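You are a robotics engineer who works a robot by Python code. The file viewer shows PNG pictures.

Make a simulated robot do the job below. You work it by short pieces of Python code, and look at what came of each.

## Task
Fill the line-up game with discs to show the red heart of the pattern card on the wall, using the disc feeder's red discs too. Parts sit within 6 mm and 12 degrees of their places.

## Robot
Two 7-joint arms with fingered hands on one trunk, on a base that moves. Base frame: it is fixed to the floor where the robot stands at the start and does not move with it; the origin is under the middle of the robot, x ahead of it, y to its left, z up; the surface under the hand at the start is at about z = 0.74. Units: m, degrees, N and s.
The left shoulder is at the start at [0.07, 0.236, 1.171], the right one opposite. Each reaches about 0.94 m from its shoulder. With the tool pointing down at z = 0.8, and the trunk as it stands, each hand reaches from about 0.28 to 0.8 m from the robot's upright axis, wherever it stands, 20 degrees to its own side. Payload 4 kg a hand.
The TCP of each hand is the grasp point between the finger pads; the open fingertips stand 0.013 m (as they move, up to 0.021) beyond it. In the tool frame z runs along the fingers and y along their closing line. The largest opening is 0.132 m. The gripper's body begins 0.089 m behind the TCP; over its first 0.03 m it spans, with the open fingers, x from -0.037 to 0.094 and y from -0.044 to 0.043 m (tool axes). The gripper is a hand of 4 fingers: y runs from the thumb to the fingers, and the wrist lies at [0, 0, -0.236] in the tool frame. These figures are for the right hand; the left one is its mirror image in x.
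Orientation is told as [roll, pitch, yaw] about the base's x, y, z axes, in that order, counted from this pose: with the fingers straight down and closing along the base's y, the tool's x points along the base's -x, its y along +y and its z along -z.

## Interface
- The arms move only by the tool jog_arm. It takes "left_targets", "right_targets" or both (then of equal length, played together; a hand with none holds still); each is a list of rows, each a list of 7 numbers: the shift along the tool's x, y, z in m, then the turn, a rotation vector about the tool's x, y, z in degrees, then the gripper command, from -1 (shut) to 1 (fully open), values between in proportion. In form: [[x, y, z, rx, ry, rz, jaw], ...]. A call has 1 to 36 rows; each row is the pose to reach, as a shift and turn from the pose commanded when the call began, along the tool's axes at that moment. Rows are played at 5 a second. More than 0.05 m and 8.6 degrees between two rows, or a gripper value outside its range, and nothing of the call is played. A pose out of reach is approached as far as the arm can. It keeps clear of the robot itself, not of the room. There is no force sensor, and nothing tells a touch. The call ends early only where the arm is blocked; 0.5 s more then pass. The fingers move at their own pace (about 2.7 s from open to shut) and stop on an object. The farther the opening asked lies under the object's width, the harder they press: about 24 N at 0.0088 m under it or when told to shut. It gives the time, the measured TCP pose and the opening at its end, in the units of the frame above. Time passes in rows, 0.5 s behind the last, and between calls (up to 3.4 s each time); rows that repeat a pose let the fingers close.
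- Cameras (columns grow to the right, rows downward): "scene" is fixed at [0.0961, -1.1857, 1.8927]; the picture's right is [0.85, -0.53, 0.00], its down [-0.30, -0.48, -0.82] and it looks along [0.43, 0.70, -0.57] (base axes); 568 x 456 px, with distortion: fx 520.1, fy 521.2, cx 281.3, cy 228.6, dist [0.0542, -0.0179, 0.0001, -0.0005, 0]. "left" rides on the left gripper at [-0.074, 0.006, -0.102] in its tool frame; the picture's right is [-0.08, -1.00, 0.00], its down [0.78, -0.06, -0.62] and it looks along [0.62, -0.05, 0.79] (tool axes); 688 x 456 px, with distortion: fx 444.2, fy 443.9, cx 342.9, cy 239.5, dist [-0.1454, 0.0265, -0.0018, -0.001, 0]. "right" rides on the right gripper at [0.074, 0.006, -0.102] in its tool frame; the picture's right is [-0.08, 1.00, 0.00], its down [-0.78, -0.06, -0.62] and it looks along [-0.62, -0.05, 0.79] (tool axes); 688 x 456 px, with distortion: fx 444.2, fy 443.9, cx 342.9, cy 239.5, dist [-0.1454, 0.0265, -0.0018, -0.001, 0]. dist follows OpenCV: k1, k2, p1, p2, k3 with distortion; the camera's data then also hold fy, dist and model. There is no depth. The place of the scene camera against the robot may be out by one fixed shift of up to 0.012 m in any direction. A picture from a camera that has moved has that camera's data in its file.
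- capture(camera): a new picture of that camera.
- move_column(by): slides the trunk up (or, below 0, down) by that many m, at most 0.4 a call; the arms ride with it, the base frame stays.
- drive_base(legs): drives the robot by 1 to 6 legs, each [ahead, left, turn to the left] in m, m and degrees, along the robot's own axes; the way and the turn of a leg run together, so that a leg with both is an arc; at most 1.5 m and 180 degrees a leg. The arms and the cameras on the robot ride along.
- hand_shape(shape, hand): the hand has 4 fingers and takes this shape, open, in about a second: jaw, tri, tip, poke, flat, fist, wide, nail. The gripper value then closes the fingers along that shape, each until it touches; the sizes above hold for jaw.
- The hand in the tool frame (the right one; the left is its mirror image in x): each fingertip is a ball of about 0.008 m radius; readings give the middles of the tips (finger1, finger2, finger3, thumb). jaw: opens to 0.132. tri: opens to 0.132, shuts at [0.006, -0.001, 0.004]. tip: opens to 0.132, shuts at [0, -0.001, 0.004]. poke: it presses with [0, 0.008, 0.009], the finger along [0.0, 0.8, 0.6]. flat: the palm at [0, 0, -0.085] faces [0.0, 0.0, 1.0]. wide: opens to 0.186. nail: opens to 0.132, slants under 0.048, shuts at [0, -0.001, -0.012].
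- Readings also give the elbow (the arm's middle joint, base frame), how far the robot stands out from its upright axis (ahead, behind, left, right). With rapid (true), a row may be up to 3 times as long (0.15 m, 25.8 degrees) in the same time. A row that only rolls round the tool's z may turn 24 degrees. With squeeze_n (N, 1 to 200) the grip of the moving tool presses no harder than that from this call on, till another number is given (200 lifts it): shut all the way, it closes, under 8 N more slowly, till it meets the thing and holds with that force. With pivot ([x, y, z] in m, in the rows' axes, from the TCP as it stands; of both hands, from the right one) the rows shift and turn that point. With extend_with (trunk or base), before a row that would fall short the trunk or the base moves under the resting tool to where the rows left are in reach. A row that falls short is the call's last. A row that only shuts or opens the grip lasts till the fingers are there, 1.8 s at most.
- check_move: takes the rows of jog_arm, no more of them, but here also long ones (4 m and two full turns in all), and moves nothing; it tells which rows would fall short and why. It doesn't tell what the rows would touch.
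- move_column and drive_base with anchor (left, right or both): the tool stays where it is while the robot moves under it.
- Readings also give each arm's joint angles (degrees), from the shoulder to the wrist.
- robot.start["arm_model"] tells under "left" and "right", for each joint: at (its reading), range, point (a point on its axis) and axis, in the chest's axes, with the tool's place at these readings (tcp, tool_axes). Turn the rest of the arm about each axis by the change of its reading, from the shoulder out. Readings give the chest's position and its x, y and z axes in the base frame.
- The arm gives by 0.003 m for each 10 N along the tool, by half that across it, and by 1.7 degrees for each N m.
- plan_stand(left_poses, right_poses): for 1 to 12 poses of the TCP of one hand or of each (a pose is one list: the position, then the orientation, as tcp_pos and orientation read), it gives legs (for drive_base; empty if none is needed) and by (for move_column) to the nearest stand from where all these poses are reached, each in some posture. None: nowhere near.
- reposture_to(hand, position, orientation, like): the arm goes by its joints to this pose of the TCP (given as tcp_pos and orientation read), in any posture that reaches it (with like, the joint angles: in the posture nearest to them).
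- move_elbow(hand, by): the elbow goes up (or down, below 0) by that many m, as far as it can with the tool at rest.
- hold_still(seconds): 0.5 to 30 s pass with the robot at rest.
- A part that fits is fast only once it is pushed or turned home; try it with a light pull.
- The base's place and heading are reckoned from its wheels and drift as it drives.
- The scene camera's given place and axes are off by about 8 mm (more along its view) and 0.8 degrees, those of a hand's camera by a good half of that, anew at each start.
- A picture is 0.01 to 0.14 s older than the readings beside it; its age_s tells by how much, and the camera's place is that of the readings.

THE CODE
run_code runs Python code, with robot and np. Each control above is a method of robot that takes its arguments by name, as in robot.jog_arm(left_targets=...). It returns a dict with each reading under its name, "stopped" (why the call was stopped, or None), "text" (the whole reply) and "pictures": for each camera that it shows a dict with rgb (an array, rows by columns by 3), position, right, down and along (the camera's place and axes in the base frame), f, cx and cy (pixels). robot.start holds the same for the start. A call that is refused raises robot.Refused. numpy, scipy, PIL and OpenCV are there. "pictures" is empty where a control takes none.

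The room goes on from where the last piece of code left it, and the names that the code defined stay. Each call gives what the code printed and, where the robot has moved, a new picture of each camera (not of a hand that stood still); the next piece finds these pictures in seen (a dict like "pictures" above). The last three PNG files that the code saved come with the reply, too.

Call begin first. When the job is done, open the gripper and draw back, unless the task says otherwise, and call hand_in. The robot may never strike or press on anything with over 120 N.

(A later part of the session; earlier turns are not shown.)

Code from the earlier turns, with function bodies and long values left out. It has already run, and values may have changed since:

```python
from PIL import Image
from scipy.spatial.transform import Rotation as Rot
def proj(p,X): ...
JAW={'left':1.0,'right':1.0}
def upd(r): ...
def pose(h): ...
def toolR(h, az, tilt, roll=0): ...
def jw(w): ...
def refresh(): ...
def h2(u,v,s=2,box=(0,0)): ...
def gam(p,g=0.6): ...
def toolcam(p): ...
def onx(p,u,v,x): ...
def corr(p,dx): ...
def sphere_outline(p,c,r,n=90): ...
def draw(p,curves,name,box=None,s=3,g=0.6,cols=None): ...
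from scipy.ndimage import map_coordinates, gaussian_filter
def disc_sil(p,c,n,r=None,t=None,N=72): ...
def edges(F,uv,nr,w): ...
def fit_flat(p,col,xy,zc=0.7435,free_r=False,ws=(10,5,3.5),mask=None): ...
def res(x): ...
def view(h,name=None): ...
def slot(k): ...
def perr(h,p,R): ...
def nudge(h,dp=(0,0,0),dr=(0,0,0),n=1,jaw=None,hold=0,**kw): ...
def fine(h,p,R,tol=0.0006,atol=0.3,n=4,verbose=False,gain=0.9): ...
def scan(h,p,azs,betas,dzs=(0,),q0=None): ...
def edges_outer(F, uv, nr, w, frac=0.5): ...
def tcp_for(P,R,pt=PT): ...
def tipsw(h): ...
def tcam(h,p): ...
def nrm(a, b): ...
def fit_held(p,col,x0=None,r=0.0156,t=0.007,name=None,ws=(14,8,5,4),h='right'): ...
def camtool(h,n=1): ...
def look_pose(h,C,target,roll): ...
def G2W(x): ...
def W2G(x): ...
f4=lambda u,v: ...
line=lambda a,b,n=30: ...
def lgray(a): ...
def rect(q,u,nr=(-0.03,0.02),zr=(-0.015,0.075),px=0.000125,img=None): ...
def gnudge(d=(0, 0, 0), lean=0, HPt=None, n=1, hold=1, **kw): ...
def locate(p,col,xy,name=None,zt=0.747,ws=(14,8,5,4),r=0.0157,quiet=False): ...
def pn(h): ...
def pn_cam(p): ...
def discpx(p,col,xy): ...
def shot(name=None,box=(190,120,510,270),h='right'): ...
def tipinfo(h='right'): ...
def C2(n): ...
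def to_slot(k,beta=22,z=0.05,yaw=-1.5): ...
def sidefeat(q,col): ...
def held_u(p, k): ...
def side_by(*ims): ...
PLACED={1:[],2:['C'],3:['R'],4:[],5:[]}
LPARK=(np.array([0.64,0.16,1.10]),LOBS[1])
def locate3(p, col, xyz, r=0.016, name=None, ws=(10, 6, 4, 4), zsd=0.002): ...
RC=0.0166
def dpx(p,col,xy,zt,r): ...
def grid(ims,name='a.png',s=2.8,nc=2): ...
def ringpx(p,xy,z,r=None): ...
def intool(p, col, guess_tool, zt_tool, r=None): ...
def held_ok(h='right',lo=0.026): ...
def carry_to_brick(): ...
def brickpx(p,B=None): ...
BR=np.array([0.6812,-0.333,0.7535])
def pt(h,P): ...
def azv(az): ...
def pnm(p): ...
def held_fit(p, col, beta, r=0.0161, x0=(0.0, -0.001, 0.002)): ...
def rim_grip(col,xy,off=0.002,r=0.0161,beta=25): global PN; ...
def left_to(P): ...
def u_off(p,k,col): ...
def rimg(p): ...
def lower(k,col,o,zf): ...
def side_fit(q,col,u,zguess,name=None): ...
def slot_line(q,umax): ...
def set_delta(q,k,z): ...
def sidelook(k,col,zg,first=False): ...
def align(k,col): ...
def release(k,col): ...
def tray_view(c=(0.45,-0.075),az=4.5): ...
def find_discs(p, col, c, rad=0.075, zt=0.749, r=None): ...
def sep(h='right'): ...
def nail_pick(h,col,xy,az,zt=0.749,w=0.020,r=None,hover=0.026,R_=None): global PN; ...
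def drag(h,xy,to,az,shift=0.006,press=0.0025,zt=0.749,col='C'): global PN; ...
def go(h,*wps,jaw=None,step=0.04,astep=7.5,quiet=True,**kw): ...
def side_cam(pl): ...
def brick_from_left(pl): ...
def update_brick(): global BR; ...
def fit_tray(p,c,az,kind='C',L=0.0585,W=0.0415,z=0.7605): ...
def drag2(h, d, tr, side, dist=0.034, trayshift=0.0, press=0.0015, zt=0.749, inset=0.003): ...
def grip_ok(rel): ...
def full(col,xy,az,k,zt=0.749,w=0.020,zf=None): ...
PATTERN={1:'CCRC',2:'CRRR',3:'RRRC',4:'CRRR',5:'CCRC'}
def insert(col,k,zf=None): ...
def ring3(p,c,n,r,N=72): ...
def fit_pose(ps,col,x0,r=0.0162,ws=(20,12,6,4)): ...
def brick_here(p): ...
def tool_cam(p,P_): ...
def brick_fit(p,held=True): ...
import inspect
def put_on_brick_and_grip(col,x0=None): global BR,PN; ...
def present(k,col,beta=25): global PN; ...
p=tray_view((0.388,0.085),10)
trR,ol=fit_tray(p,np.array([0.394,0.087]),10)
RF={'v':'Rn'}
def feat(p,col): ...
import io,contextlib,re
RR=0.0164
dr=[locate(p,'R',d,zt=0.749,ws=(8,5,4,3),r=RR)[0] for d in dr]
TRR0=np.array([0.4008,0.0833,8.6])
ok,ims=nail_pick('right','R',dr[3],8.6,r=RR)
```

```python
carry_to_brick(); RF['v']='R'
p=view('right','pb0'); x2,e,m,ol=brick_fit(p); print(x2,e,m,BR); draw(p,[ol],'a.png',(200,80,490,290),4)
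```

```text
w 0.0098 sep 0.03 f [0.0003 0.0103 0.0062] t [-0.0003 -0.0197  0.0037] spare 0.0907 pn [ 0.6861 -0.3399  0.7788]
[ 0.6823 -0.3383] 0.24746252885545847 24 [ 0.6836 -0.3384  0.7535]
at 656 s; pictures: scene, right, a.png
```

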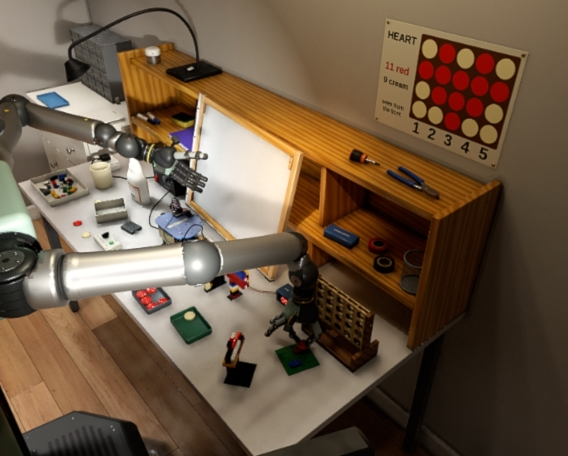

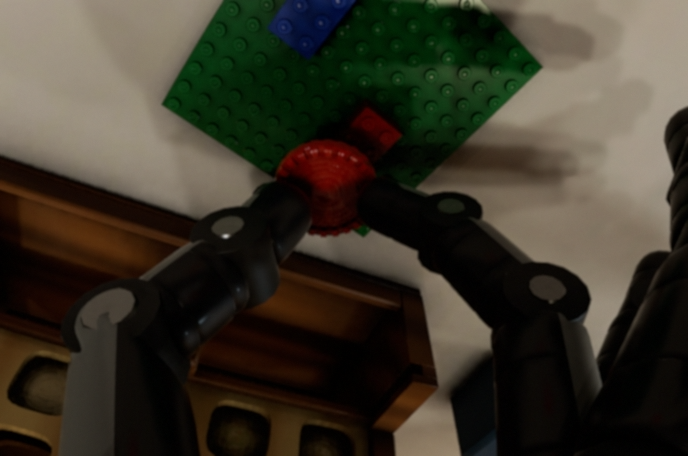

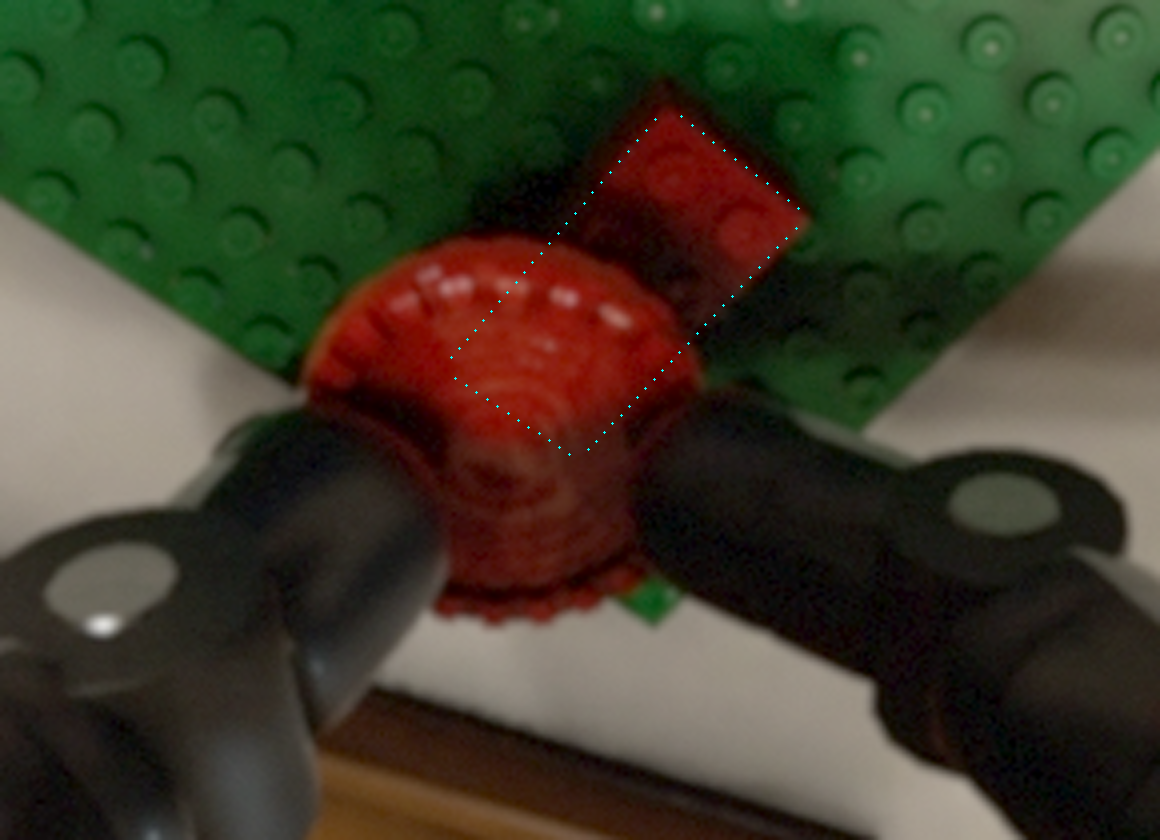

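```python
src=inspect.getsource(put_on_brick_and_grip).replace("if e<1.2 and m>10 and","if (x is None or col=='C') and e<1.2 and m>10 and").replace("    x=None if x0","    RF['v']='R'; x=None if x0")
import linecache
def redef(src):
    nm='redef%d'%len(linecache.cache); linecache.cache[nm]=(len(src),None,src.splitlines(True),nm); exec(compile(src,nm,'exec'),globals())
redef(src)
ims,rel=put_on_brick_and_grip('R'); print(grip_ok(rel)); grid(ims,s=1.2)
```

```text
brick [ 0.6823 -0.3383] 0.21 24 err [-0.0057  0.0067 -0.0103]
  brick [ 0.6823 -0.3383] 1.17 17 err [ 0.0021 -0.0018 -0.0003]
  brick [ 0.6823 -0.3383] 0.21 7 err [-0.0024  0.0013 -0.0009]
  on brick, off by [-6.1  2. ]
  disc [ 0.6772 -0.3369  0.7615] 0.88 err [ 0.001   0.001  -0.0119] px [343.8636 188.6521] 104.1
  disc [ 0.6786 -0.3379  0.7619] 0.85 err [ 0.0016 -0.0004 -0.0001] px [340.0363 222.1459] 108.9
   w 0.0264 sep 0.0457 f [0.0003 0.0217 0.0063] t [-0.0002 -0.024   0.0038] spare 0.0909 pn [ 0.6769 -0.3367  0.7688]
  in hand [-0.0063 -0.0016 -0.0012] 0.95
True
at 669 s; pictures: scene, right, a.png
```

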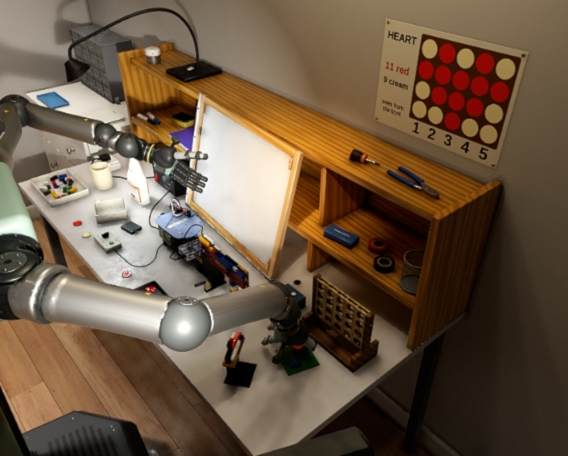

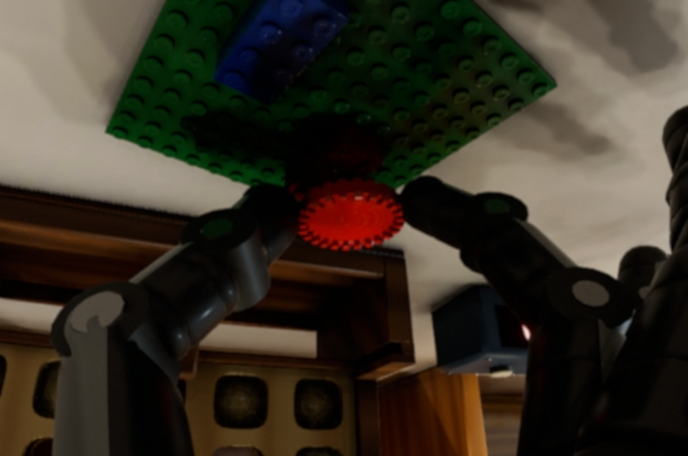

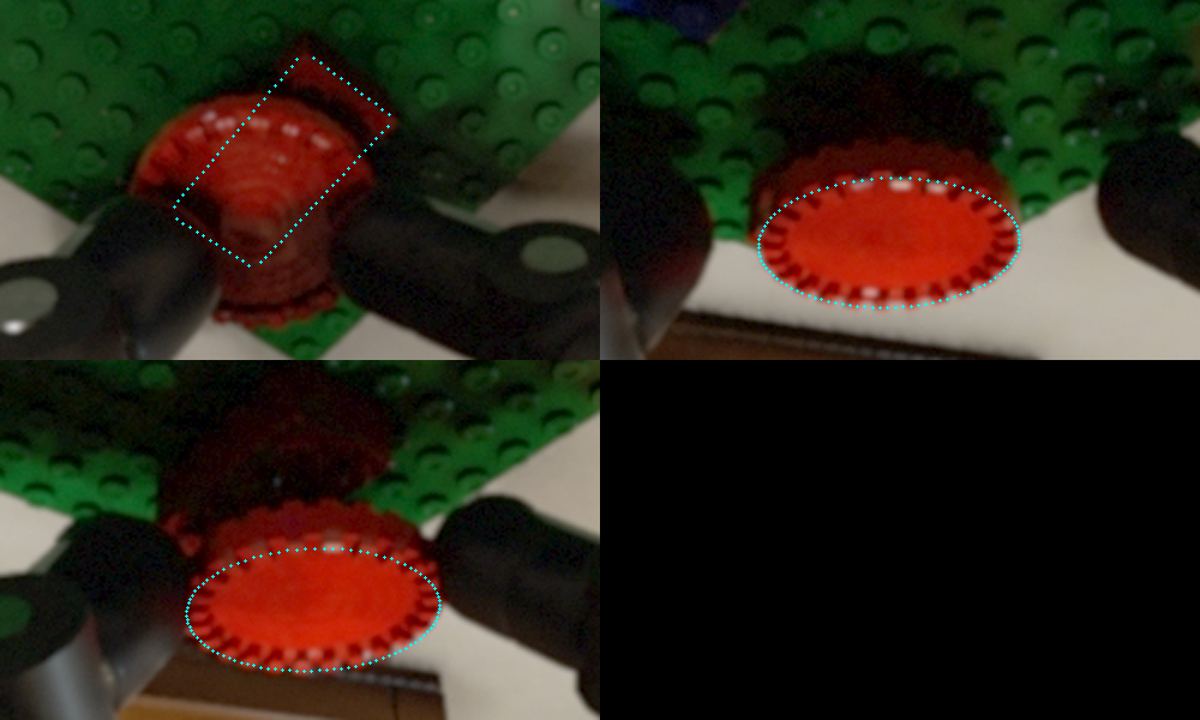

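```python
redef(inspect.getsource(put_on_brick_and_grip).replace("p['tips'][[1,3],1].mean()-0.001","0.45*p['tips'][[1,3],1].mean()-0.0005"))
o,ims=present(2,'R'); Image.fromarray(side_by(*ims)).save('a.png'); print(W2G(pn_cam(view('right'))))
```

```text
slot line 0.39 mm from 34 shift [ 0.0331 -1.4799]
  side {'n': -0.0021, 'z': 0.0468, 'lean': 0.4124, 'thick': 0.0069, 'len': 0.0068} hand [-0.0372 -0.0005  0.0508]
  side {'n': 0.0004, 'z': 0.0236, 'lean': -2.8283, 'thick': 0.0068, 'len': 0.0079} u -0.0007
[-0.0377  0.0009  0.0259]
at 682 s; pictures: scene, right, left, a.png
```

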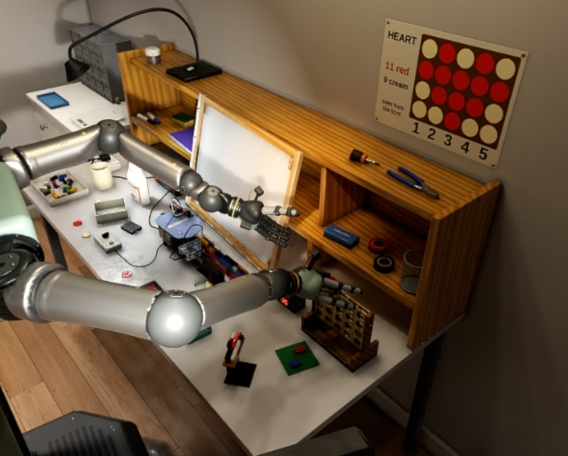

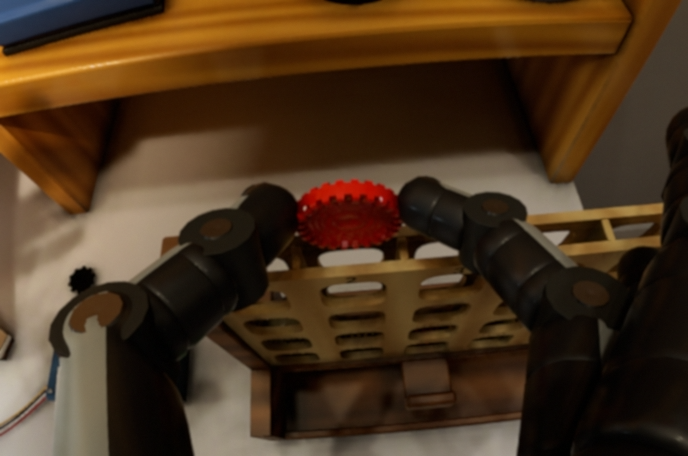

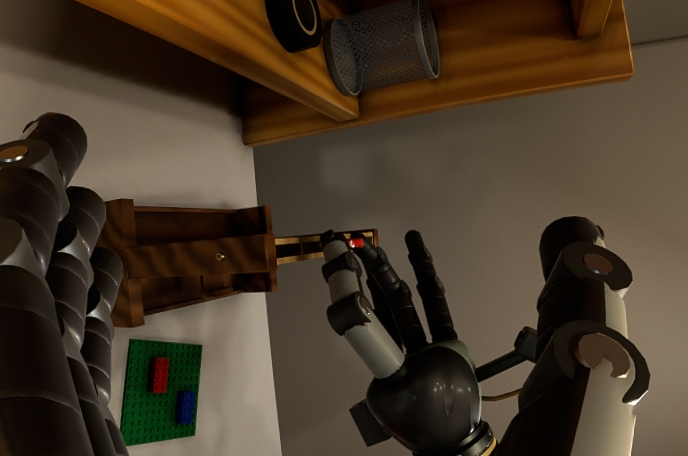

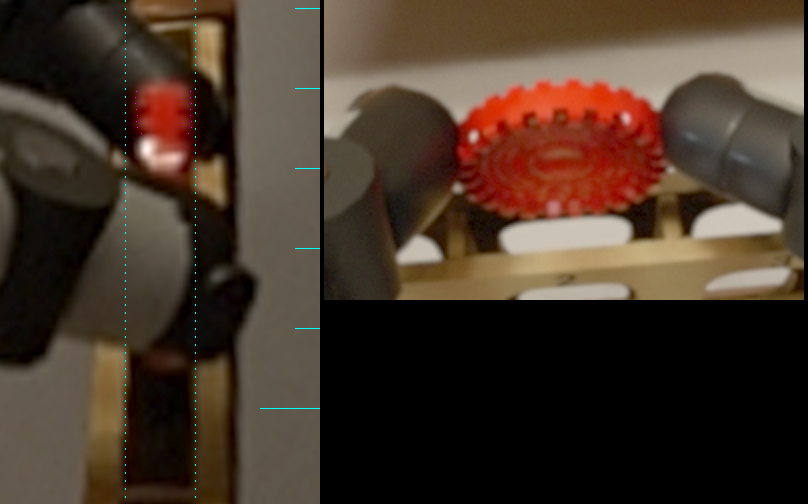

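```python
tipinfo(); o,ims2=lower(2,'R',o,0.008); Image.fromarray(side_by(*ims2)).save('a.png')
```

```text
w 0.0275 sep 0.046 f [0.0005 0.022  0.0046] t [-0.0002 -0.024   0.0038] spare 0.0915 pn [ 0.7916 -0.3265  0.9517]
  side {'n': 0.0002, 'z': 0.0169, 'lean': 0.7737, 'thick': 0.0069, 'len': 0.0073}
  side {'n': -0.0001, 'z': 0.0106, 'lean': -0.3374, 'thick': 0.0069, 'len': 0.0078} tips z [0.0125 0.0122]
   w 0.0275 sep 0.046 f [0.0005 0.022  0.0046] t [-0.0002 -0.024   0.0038] spare 0.0915 pn [ 0.7925 -0.3269  0.9372]
at 684 s; pictures: scene, right, a.png
```

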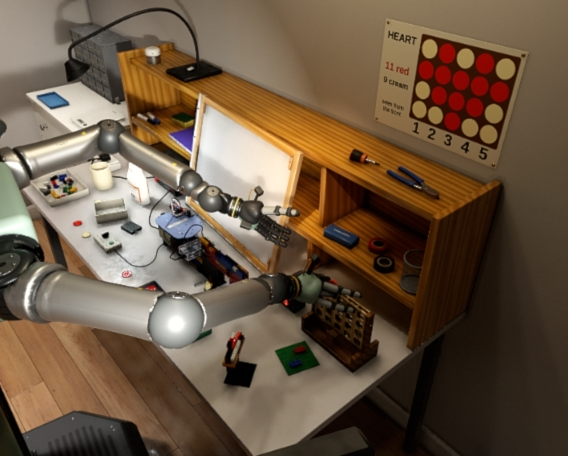

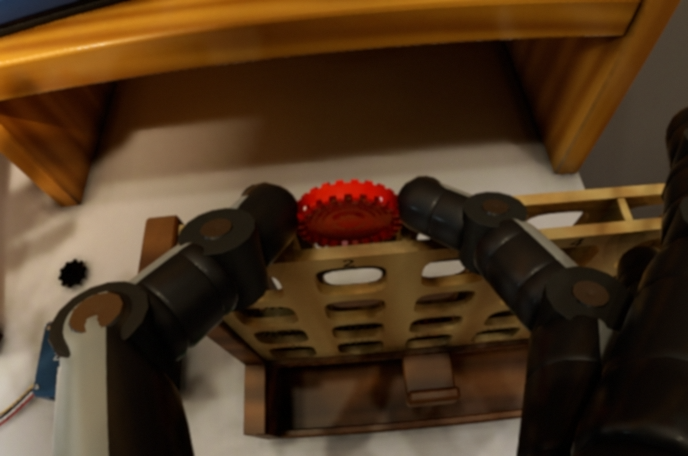

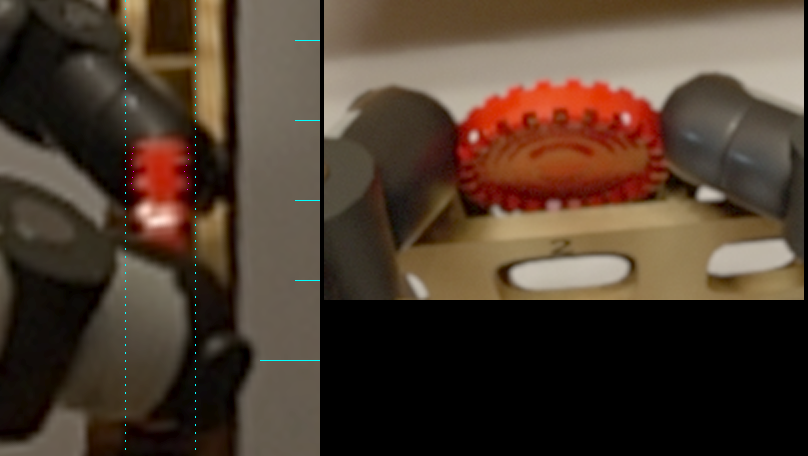

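```python
def red_view(show='a.png'):
    global trR,dr
    left_to(LPARK); az=8.6; R_=toolR('right',az,12); P_=np.array([0,-0.0015,0.0138]); wps=[]
    if pose('right')[0][0]>0.58: wps=[([0.64,-0.30,1.0],toolR('right',5,35)),([0.51,-0.14,0.96],toolR('right',az,12))]
    go('right',*wps,(tcp_for([0.392,0.083,0.83],R_,P_),R_),jaw=jw(0.07),step=0.035,quiet=True)
    p=view('right','tv'); RF['v']='Rm'
    trR,ol=fit_tray2(p,trR); dr=find_discs(p,'R',trR[:2],rad=0.065,r=RR); print('  tray',trR,'discs',dr)
    draw(p,[ol]+[ringpx(p,d,0.749,RR) for d in dr],show,(120,0,580,260),2); return p
def fit_tray2(p,x0,L=0.0585,W=0.0415,z=0.7605):
    # coarse search on a dark-mask overlap, then edge fit
    a=gaussian_filter(p['rgb'].astype(float),(1,1,0)); F=a[...,0]
    best=None
    for dx in np.arange(-0.02,0.021,0.002):
        for dy in np.arange(-0.03,0.031,0.002):
          for da in (-6,-3,0,3,6):
            n=azv(x0[2]+da); u=azv(x0[2]+da-90); C=np.r_[x0[0]+dx,x0[1]+dy,z]; t=np.linspace(-0.8,0.8,5)[:,None]
            P_=np.vstack([C+u*L+n*W*t,C-u*L+n*W*t,C+n*W+u*L*t,C-n*W+u*L*t]); N=np.repeat([u,-u,n,-n],5,0)
            uv=proj(p,np.vstack([P_+N*0.003,P_-N*0.003])); v=map_coordinates(F,[uv[:,1],uv[:,0]],order=1,mode='nearest')
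            s=np.clip(np.log((v[:20]+10)/(v[20:]+10)),-0.3,0.9).sum()
            if best is None or s>best[0]: best=(s,C[:2],x0[2]+da)
    s=inspect.getsource(fit_tray).replace('def fit_tray','def _ft').replace('(25,12,6)','(6,4)'); exec(s,globals())
    return _ft(p,best[1],best[2])
a=release(2,'R'); update_brick()
p=view('right'); Image.fromarray(gam(p,0.6)).save('b.png')
trR=TRR0.copy(); p=red_view()
```

```text
colour left between the fingers 0.13
  placed {1: ['C', 'C'], 2: ['C', 'R'], 3: ['R'], 4: ['C'], 5: ['C', 'C']}
  brick shift [ 0.5 -6.3] turn -2.3
  disc R [0.34   0.0732] res 2.24 n 9 colour 0.34 False
  disc R [0.3359 0.0954] res 1.67 n 16 colour 0.39 False
  disc R [0.342  0.0226] res 0.96 n 15 colour 0.34 False
  disc R [0.4446 0.0204] res 2.9 n 23 colour 0.46 False
  disc R [0.3501 0.0484] res 0.99 n 23 colour 0.31 False
  tray [0.3989 0.0883 7.0862] discs [array([0.34  , 0.0732]), array([0.3359, 0.0954]), array([0.3381, 0.1224]), array([0.3779, 0.1211]), array([0.3823, 0.0854]), array([0.424 , 0.0521]), array([0.3878, 0.0505]), array([0.4123, 0.1263]), array([0.342 , 0.0226]), array([0.4446, 0.0204]), array([0.3501, 0.0484])]
at 695 s; pictures: scene, right, left, b.png, a.png
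```

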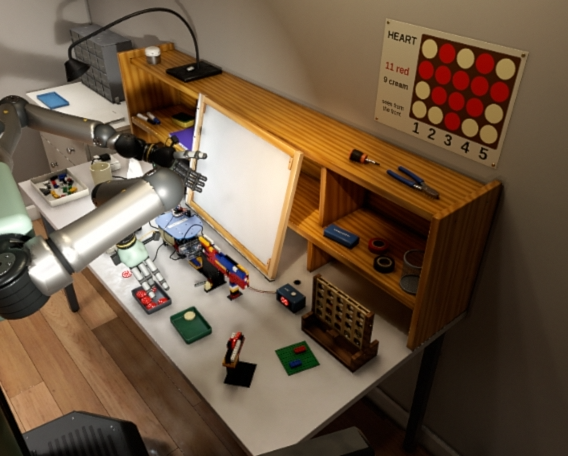

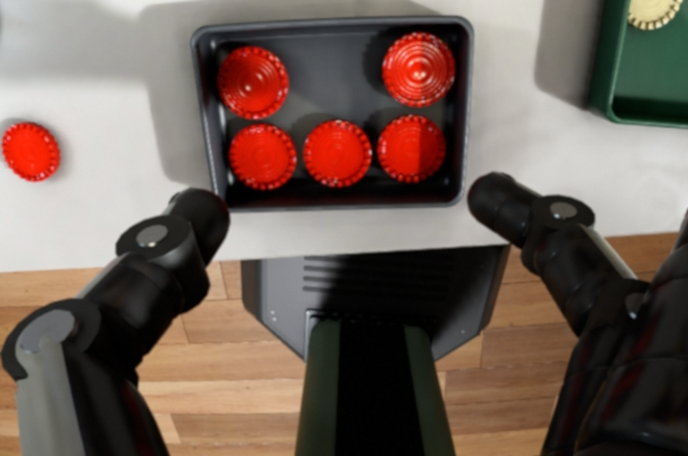

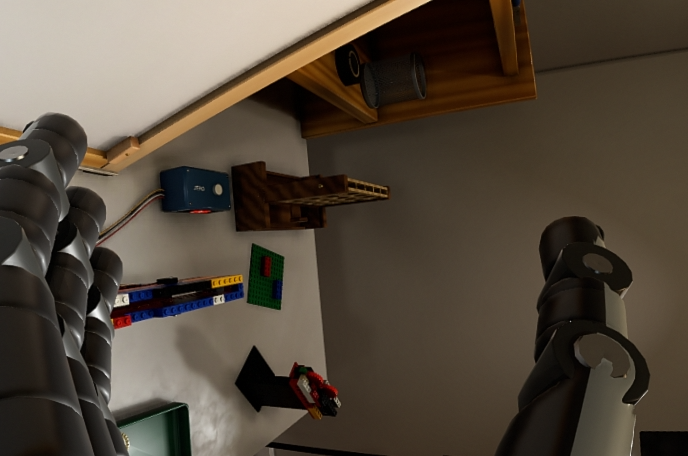

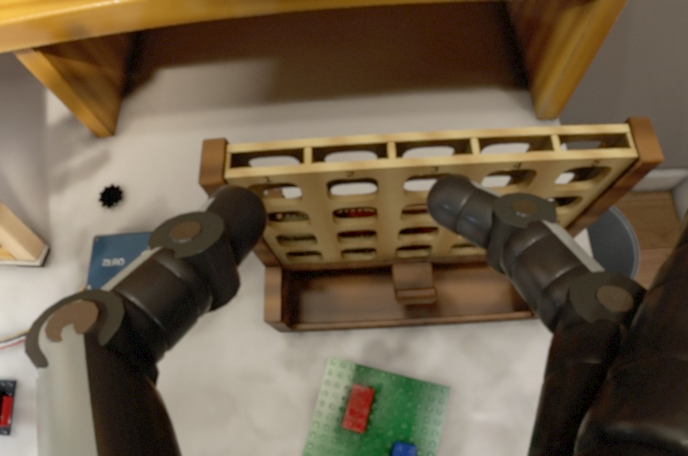

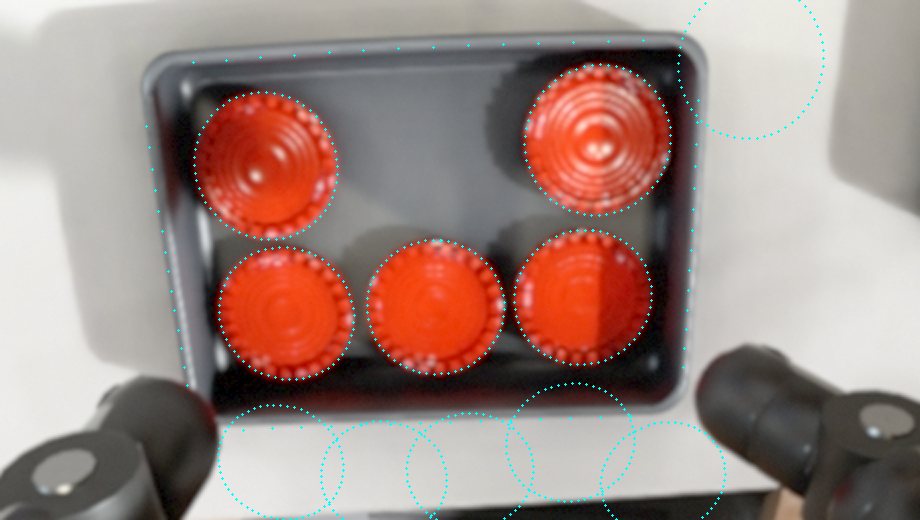

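```python
redef(inspect.getsource(red_view).replace("RF['v']='Rm'","RF['v']='R'"))
redef(inspect.getsource(locate).replace("val>(0.3 if col=='R' else 0.2)","val>0.2"))
redef(inspect.getsource(nail_pick).replace("RC if col=='C' else 0.016)","RC if col=='C' else RR)"))
def insert(col,k,zf=None):
    assert PATTERN[k][len(PLACED[k])]==col
    o,ims=present(k,col); g=W2G(pn_cam(view('right'))); dz=np.clip(g[2]-o['z'],-0.002,0.004)
    o,ims2=lower(k,col,o,zf or max(0.0075,(0.0102 if k in (1,5) else 0.0092)-dz*0.7))
    Image.fromarray(side_by(*ims2)).save('a.png')
RF['v']='R'
full('R',[0.3823,0.0854],8.6,4)
```

```text
landed [0.3818 0.0849 0.7473] [0.3844 0.0851 0.749 ] disc in tool [-0.     -0.0018] True sep 0.0363
  sep closed 0.0312 lifted 0.0312
   w 0.0129 sep 0.0312 f [0.0005 0.0168 0.0059] t [ 0.0004 -0.0144  0.0036] spare 0.0915 pn [ 0.6834 -0.3404  0.7815]
  brick [ 0.6806 -0.3371] 0.22 21 err [-0.0007  0.0025 -0.0126]
  brick [ 0.6806 -0.3371] 0.09 6 err [-0.0015  0.0008  0.0026]
  on brick, off by [-0.4 -3. ]
  disc [ 0.6805 -0.3402  0.7605] 0.81 err [-0.0007 -0.0002 -0.013 ] px [343.0133 181.7778] 105.1
  disc [ 0.6817 -0.3409  0.7599] 0.95 err [-0.0001 -0.0001 -0.0006] px [343.7253 218.3527] 109.6
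   w 0.0284 sep 0.0463 f [-0.0007  0.0219  0.0048] t [ 0.     -0.0244  0.0034] spare 0.0906 pn [ 0.6814 -0.3398  0.7683]
  in hand [-0.0047 -0.0011 -0.0011] 0.61
  slot line 0.97 mm from 58 shift [-0.1477 -1.7598]
  side {'n': -0.0022, 'z': 0.0481, 'lean': -17.7453, 'thick': 0.0058, 'len': 0.0066} hand [ 0.0372 -0.0024  0.0483]
  side {'n': -0.0002, 'z': 0.0253, 'lean': -17.6561, 'thick': 0.0071, 'len': 0.0075} u 0.0008
  side {'n': 0.0001, 'z': 0.0169, 'lean': -15.0184, 'thick': 0.007, 'len': 0.0076}
  side {'n': -0.0, 'z': 0.0098, 'lean': -3.2258, 'thick': 0.0069, 'len': 0.0076} tips z [0.0104 0.011 ]
   w 0.0291 sep 0.0463 f [-0.0002  0.0231  0.0052] t [-0.0004 -0.0232  0.0039] spare 0.0924 pn [ 0.8042 -0.3995  0.9361]
at 742 s; pictures: scene, right, left, a.png
```

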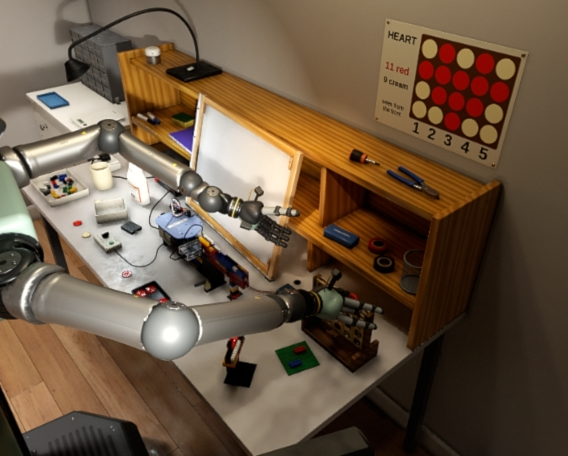

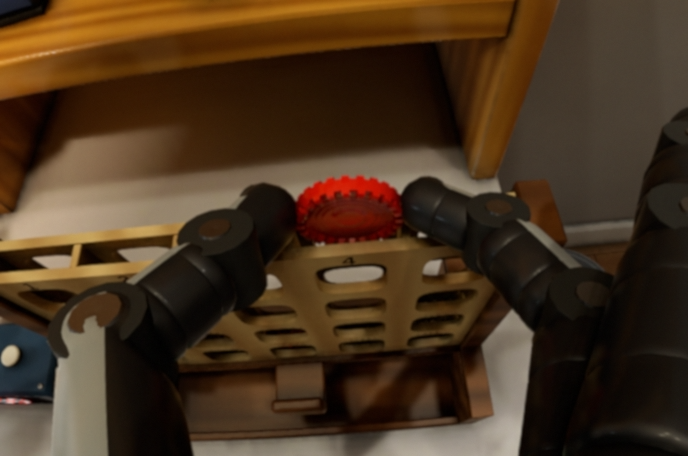

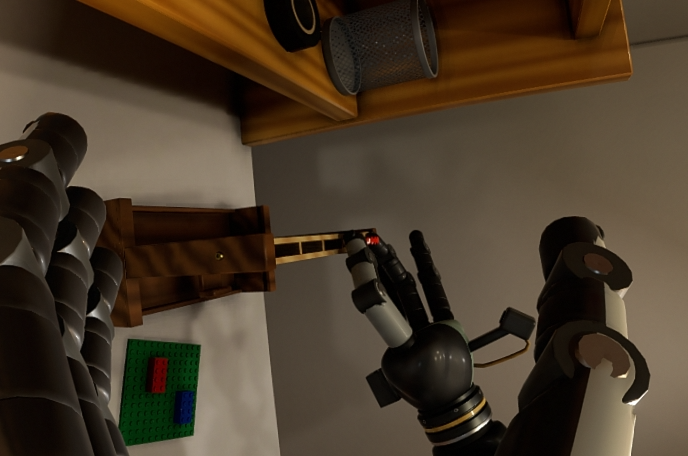

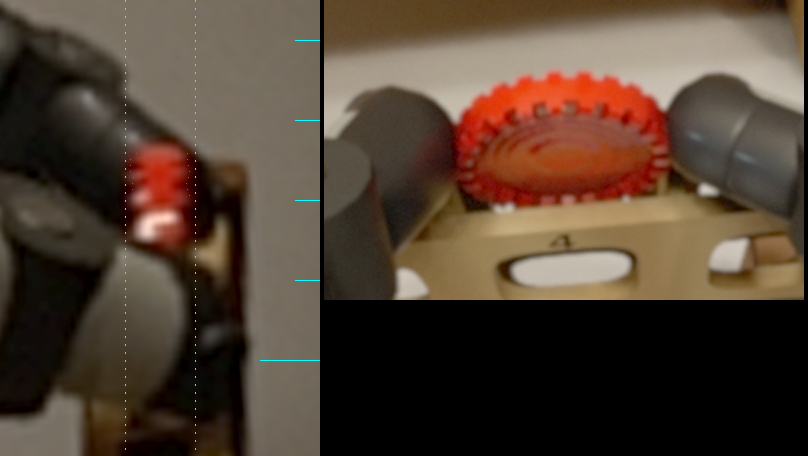

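```python
a=release(4,'R'); update_brick()
p=view('right'); Image.fromarray(gam(p,0.6)).save('b.png')
p=red_view('c.png')
def drag_pair(dl,dr_,col='R',goal=0.041,press=0.0015,zt=0.749,inset=0.002,h='right'):
    dl=np.array(dl); dr_=np.array(dr_); v=dl-dr_; D=np.linalg.norm(v); az=np.degrees(np.arctan2(v[1],v[0]))-90; R_=toolR(h,az,0); mid=(dl+dr_)/2; u=v/D
    w=D-2*inset-0.0172; PM=np.array([0,-0.001,0.0127]); r=RR if col=='R' else RC
    go(h,(tcp_for([*mid,zt+0.03],R_,PM),R_,0.015),jaw=jw(w),quiet=True); nudge(h,hold=4,squeeze_n=12)
    T=tipsw(h)[[1,3]].mean(0); nudge(h,np.r_[mid-T[:2],zt+0.006+0.008-T[2]],n=4,hold=1)
    T=tipsw(h)[[1,3]].mean(0); nudge(h,np.r_[(mid-T[:2])*0.7,zt-press+0.008-T[2]],n=3,hold=1); ims=[shot(box=(60,80,640,330),h=h)]; print('  pressed',tipsw(h)[[1,3]],sep(h))
    for it in range(6):
        st=float(np.clip((D-goal)*0.6,0.004,0.012)); n=int(np.ceil(st/0.004))
        rows=[[0,0,0,0,0,0,jw(w-st*j/n)] for j in range(1,n+1)]; rows+=[rows[-1]]; w-=st
        upd(robot.jog_arm(**{h+'_targets':rows})); JAW[h]=rows[-1][6]; p=view(h)
        dl,o1=locate(p,col,dl-u*st*0.35,zt=zt,ws=(14,8,5,3),r=r,quiet=True); dr_,o2=locate(p,col,dr_+u*st*0.35,zt=zt,ws=(14,8,5,3),r=r,quiet=True); D=np.linalg.norm(dl-dr_)
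        print('  sep',round(sep(h),4),'discs',dl,dr_,round(D,4),o1,o2)
        if D<goal+0.002 or w<0.012: break
    ims.append(shot(box=(60,80,640,330),h=h))
    nudge(h,[0,0,0.006],hold=0); nudge(h,[0,0,0.025],n=3); return ims
def rows_of(dr):
    n=azv(trR[2])[:2]; u=azv(trR[2]+90)[:2]
    far=sorted([d for d in dr if (d-trR[:2])@n>0],key=lambda d:-d@u); near=sorted([d for d in dr if (d-trR[:2])@n<=0],key=lambda d:-d@u); return far,near
far,near=rows_of(dr); print(far,near)
ims=drag_pair(*far); grid(ims,s=1.2)
```

```text
colour left between the fingers 0.15
  placed {1: ['C', 'C'], 2: ['C', 'R'], 3: ['R'], 4: ['C', 'R'], 5: ['C', 'C']}
  brick shift [ 2. -4.] turn -0.9
  tray [0.3982 0.0879 6.9031] discs [array([0.3772, 0.1229]), array([0.4234, 0.0517]), array([0.3876, 0.0473]), array([0.4115, 0.1263])]
[array([0.4115, 0.1263]), array([0.4234, 0.0517])] [array([0.3772, 0.1229]), array([0.3876, 0.0473])]
  pressed [[0.4222 0.0527 0.7586]
 [0.4112 0.1239 0.7595]] 0.07200000000000001
  disc R [0.4242 0.0529] res 0.48 n 25 colour 0.13 False
  sep 0.0589 discs [0.4142 0.1194] [0.4242 0.0529] 0.0672 True False
  disc R [0.4163 0.1125] res 0.56 n 36 colour 0.15 False
  disc R [0.4316 0.0593] res 1.35 n 30 colour 0.02 False
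  sep 0.0468 discs [0.4163 0.1125] [0.4316 0.0593] 0.0553 False False
  disc R [0.4161 0.1059] res 0.2 n 35 colour 0.14 False
  disc R [0.4286 0.0652] res 1.52 n 30 colour 0.01 False
  sep 0.0373 discs [0.4161 0.1059] [0.4286 0.0652] 0.0426 False False
at 765 s; pictures: scene, right, left, b.png, c.png, a.png
```

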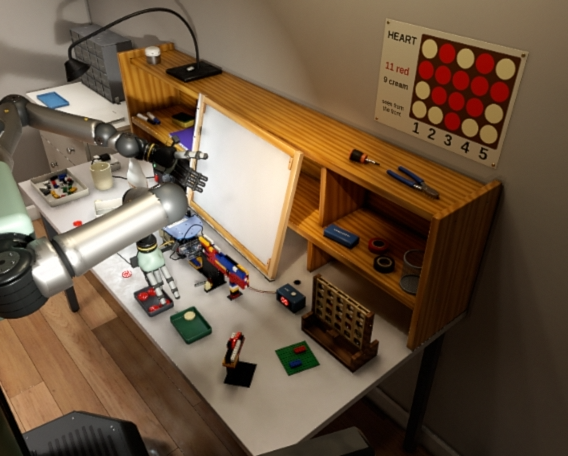

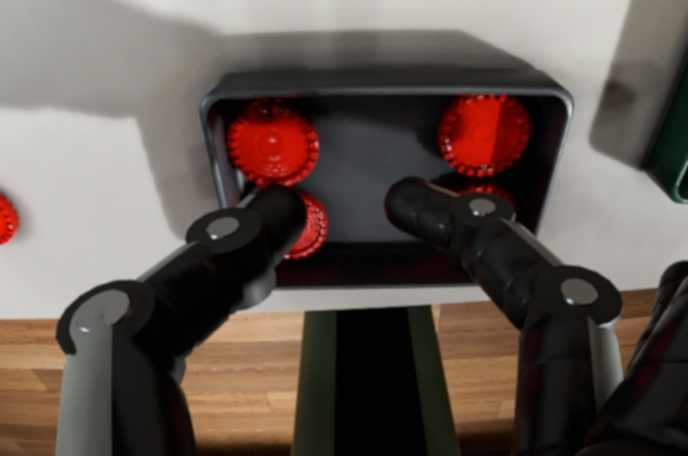

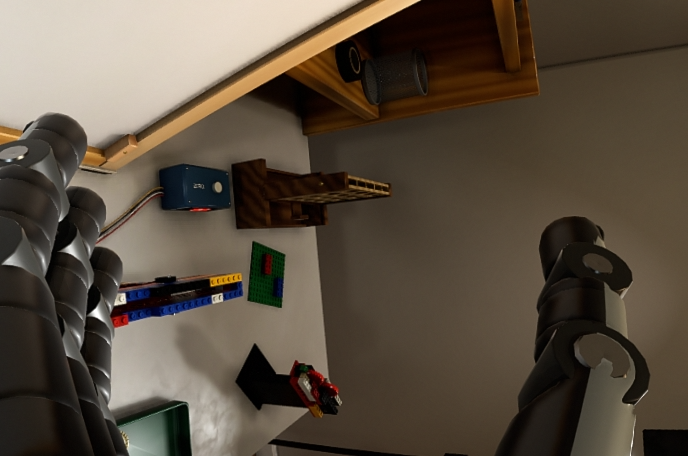

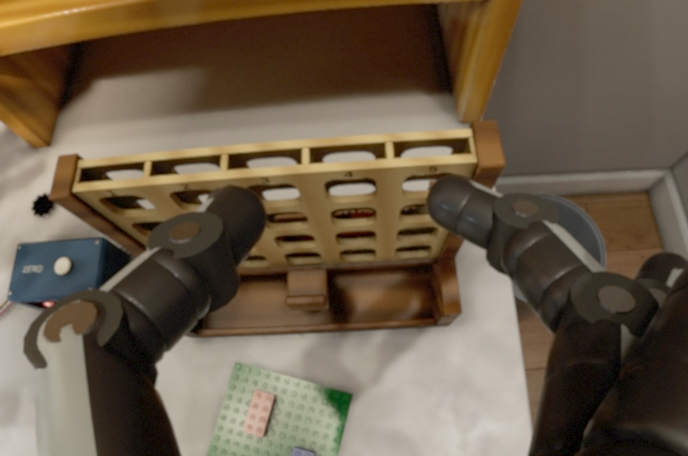

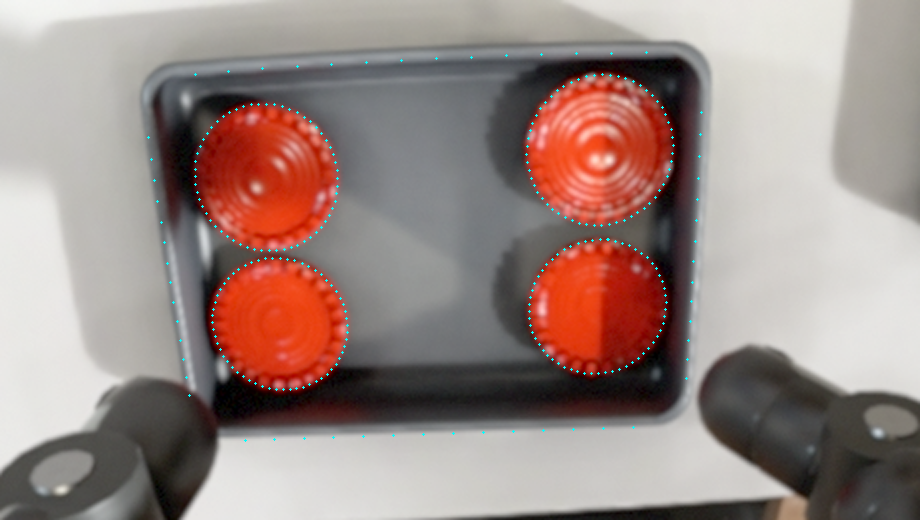

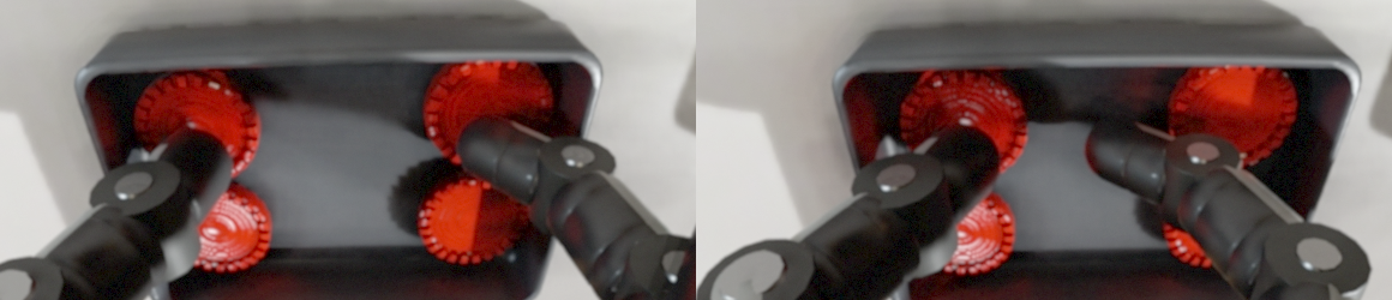

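```python
p=red_view('c.png'); far,near=rows_of(dr)
def drag_pair(dl,dr_,col='R',goal=0.041,press=0.004,zt=0.749,inset=0.0,h='right',roll=1.0,nmax=6):
    dl=np.array(dl); dr_=np.array(dr_); v=dl-dr_; D=np.linalg.norm(v); az=np.degrees(np.arctan2(v[1],v[0]))-90; mid=(dl+dr_)/2; u=v/D
    R_=Rot.from_rotvec(azv(az)*roll,degrees=True).as_matrix()@toolR(h,az,0)   # positive roll lowers the right (finger) side
    w=D-2*inset-0.0172; PM=np.array([0,-0.001,0.0127]); r=RR if col=='R' else RC
    go(h,(tcp_for([*mid,zt+0.03],R_,PM),R_,0.015),jaw=jw(w),quiet=True); nudge(h,hold=4,squeeze_n=12)
    T=tipsw(h)[[1,3]].mean(0); nudge(h,np.r_[mid-T[:2],zt+0.006+0.008-T[2]],n=4,hold=1)
    T=tipsw(h)[[1,3]].mean(0); nudge(h,np.r_[(mid-T[:2])*0.7,zt-press+0.008-T[2]],n=4,hold=1); ims=[shot(box=(60,80,640,330),h=h)]; print('  pressed',tipsw(h)[[1,3]],sep(h))
    pm,Rm=pose(h)
    for it in range(nmax):
        st=float(np.clip((D-goal)*0.6,0.004,0.012)); n=int(np.ceil(st/0.004))
        rows=[[0,0,0,0,0,0,jw(w-st*j/n)] for j in range(1,n+1)]; rows+=[rows[-1]]; w-=st
        upd(robot.jog_arm(**{h+'_targets':rows})); JAW[h]=rows[-1][6]; p=view(h)
        a_,b_=dl.copy(),dr_.copy()
        dl,o1=locate(p,col,dl-u*st*0.35,zt=zt,ws=(18,8,5,3),r=r,quiet=True); dr_,o2=locate(p,col,dr_+u*st*0.35,zt=zt,ws=(18,8,5,3),r=r,quiet=True); D=np.linalg.norm(dl-dr_)
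        m1,m2=(a_-dl)@u,(dr_-b_)@u
        print('  sep',round(sep(h),4),'tips z',tipsw(h)[[1,3],2],'discs',dl,dr_,round(D,4),'moved',round(m1,4),round(m2,4))
        if D<goal+0.002 or w<0.012 or (it>0 and m1+m2<0.4*st): break
    ims.append(shot(box=(60,80,640,330),h=h))
    nudge(h,[0,0,0.008],hold=0); nudge(h,[0,0,0.025],n=3); return ims
ims=drag_pair(*far); grid(ims,s=1.2)
```

```text
tray [0.4027 0.0725 5.5838] discs [array([0.382 , 0.1091]), array([0.4279, 0.0404]), array([0.3919, 0.0334]), array([0.4168, 0.1145])]
  pressed [[0.4292 0.0409 0.7601]
 [0.4183 0.1136 0.7622]] 0.0735
  disc R [0.4148 0.115 ] res 0.17 n 25 colour 0.11 False
  disc R [0.4252 0.048 ] res 0.42 n 32 colour 0.16 False
  sep 0.0665 tips z [0.7583 0.7593] discs [0.4148 0.115 ] [0.4252 0.048 ] 0.0678 moved -0.0007 0.0079
  disc R [0.4152 0.1043] res 0.19 n 25 colour 0.08 False
  disc R [0.4243 0.0499] res 0.35 n 23 colour 0.04 False
  sep 0.0492 tips z [0.7605 0.7595] discs [0.4152 0.1043] [0.4243 0.0499] 0.0552 moved 0.0106 0.002
  disc R [0.4165 0.0986] res 0.29 n 27 colour 0.17 False
  disc R [0.4207 0.051 ] res 0.33 n 12 colour 0.01 False
  sep 0.0423 tips z [0.7578 0.7595] discs [0.4165 0.0986] [0.4207 0.051 ] 0.0478 moved 0.0058 0.0016
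  disc R [0.4171 0.0911] res 0.3 n 32 colour 0.17 False
  disc R [0.4221 0.0576] res 0.72 n 27 colour 0.01 False
  sep 0.0299 tips z [0.7541 0.7586] discs [0.4171 0.0911] [0.4221 0.0576] 0.0338 moved 0.0075 0.0064
at 779 s; pictures: scene, right, c.png, a.png
```

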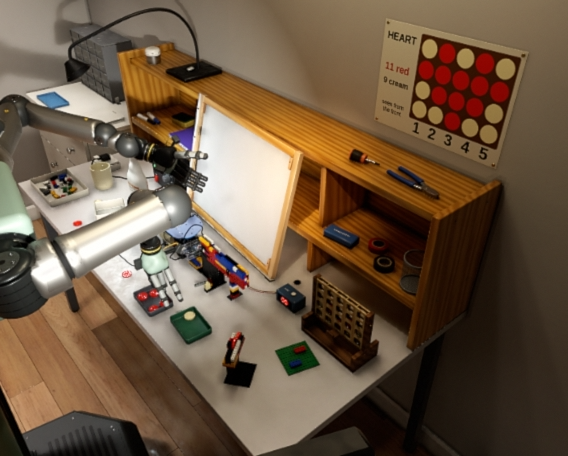

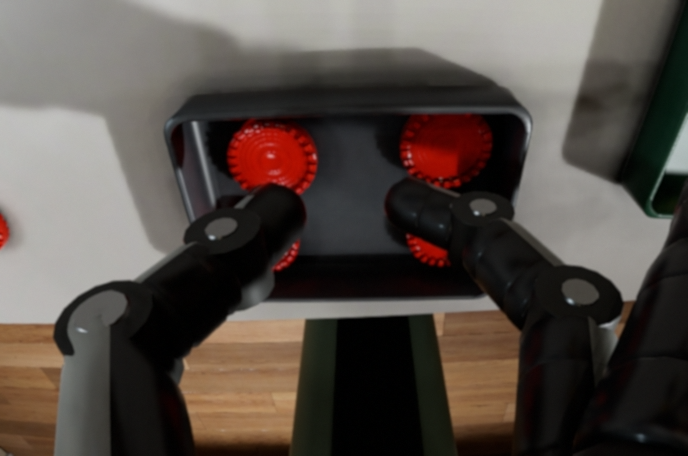

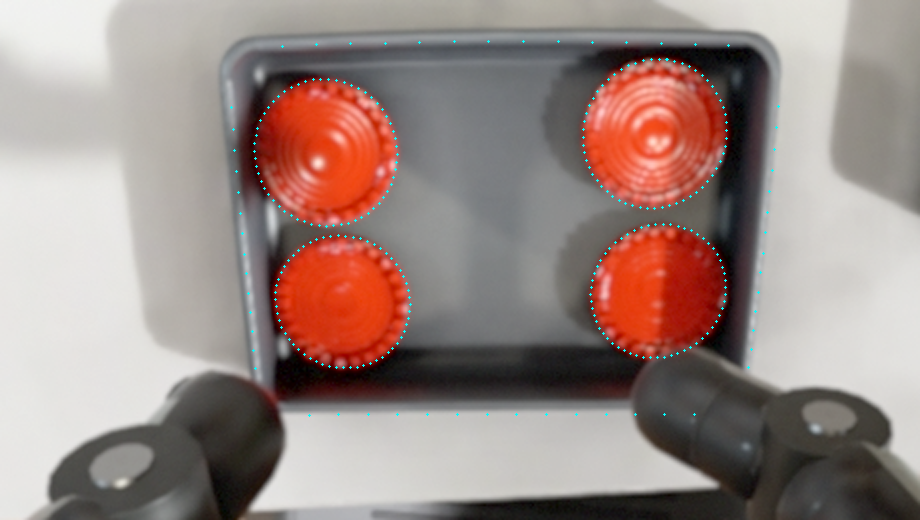

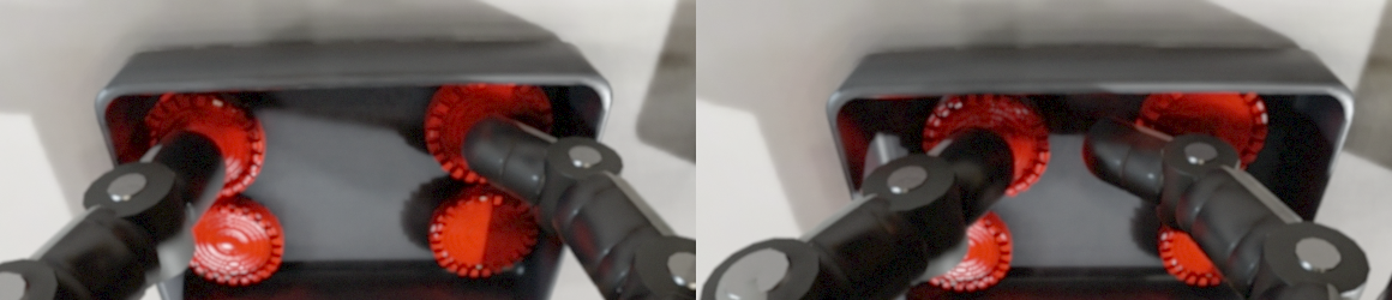

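```python
p=red_view('c.png'); far,near=rows_of(dr)
u=azv(trR[2]+90)[:2]; n=azv(trR[2])[:2]
print([np.array([(d-trR[:2])@n,(d-trR[:2])@u]) for d in far+near])
```

```text
tray [0.4014 0.0744 7.2414] discs [array([0.3793, 0.1087]), array([0.4166, 0.1029]), array([0.4275, 0.0417]), array([0.3899, 0.0336])]
[array([0.0187, 0.0264]), array([ 0.0218, -0.0357]), array([-0.0176,  0.0368]), array([-0.0165, -0.039 ])]
at 780 s; pictures: scene, right, c.png
```

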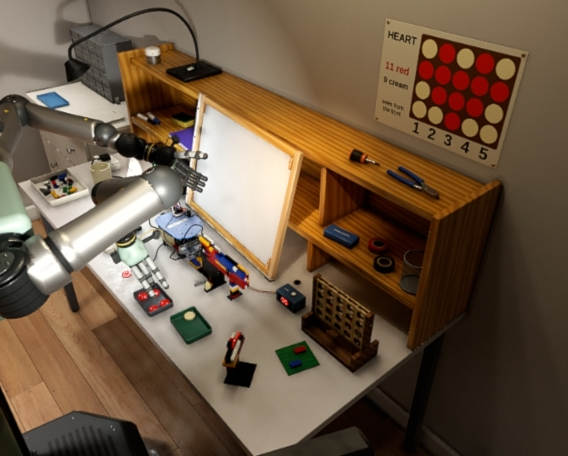

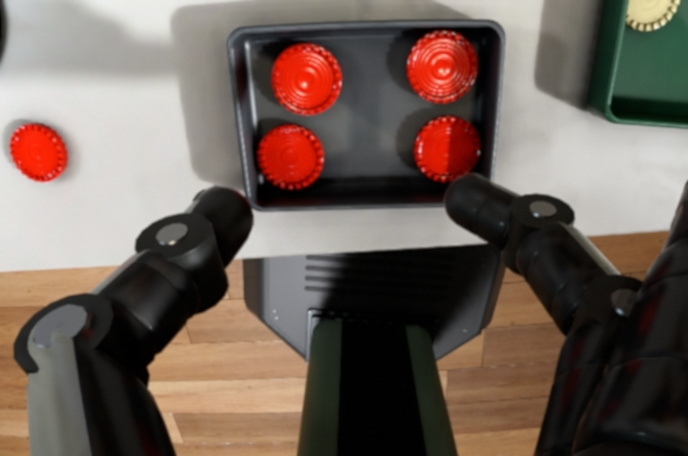

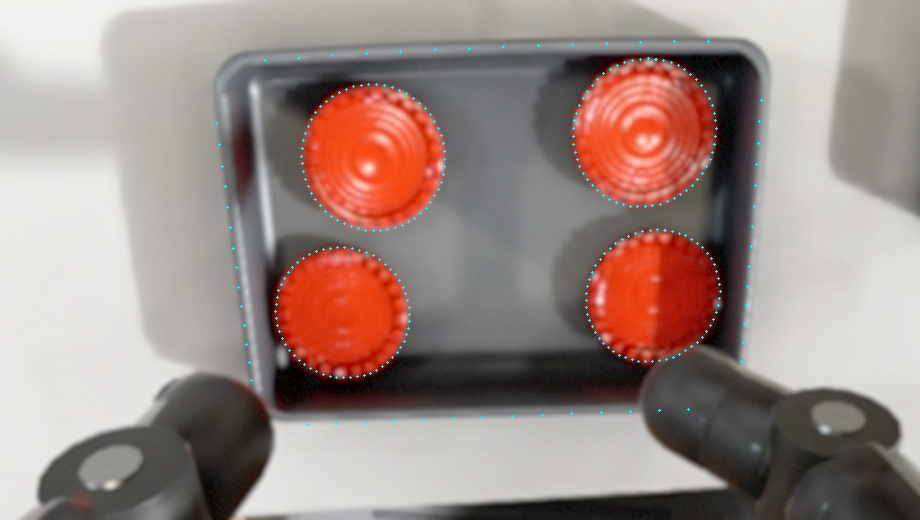

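```python
ims=drag2('right',far[0],trR,'thumb',dist=0.022); grid(ims,s=1.2)
def rel_tray():
    u=azv(trR[2]+90)[:2]; n=azv(trR[2])[:2]; far,near=rows_of(dr)
    print('  in tray',[np.array([(d-trR[:2])@n,(d-trR[:2])@u]) for d in far+near],'tray shift',(trR-TRR0)); return far,near
p=red_view('c.png'); far,near=rel_tray()
```

```text
pressed [[0.4299 0.0076 0.7572]
 [0.4175 0.1007 0.7604]] 0.094
  dragged [[0.4278 0.0099 0.7576]
 [0.4199 0.0795 0.7598]] None
  tray [0.3998 0.0803 7.1889] discs [array([0.3788, 0.1151]), array([0.4201, 0.0869]), array([0.4271, 0.0486]), array([0.3896, 0.0416])]
  in tray [array([0.021, 0.004]), array([ 0.0231, -0.0348]), array([-0.0165,  0.0372]), array([-0.015 , -0.0371])] tray shift [-0.001  -0.003  -1.4111]
at 790 s; pictures: scene, right, a.png, c.png
```

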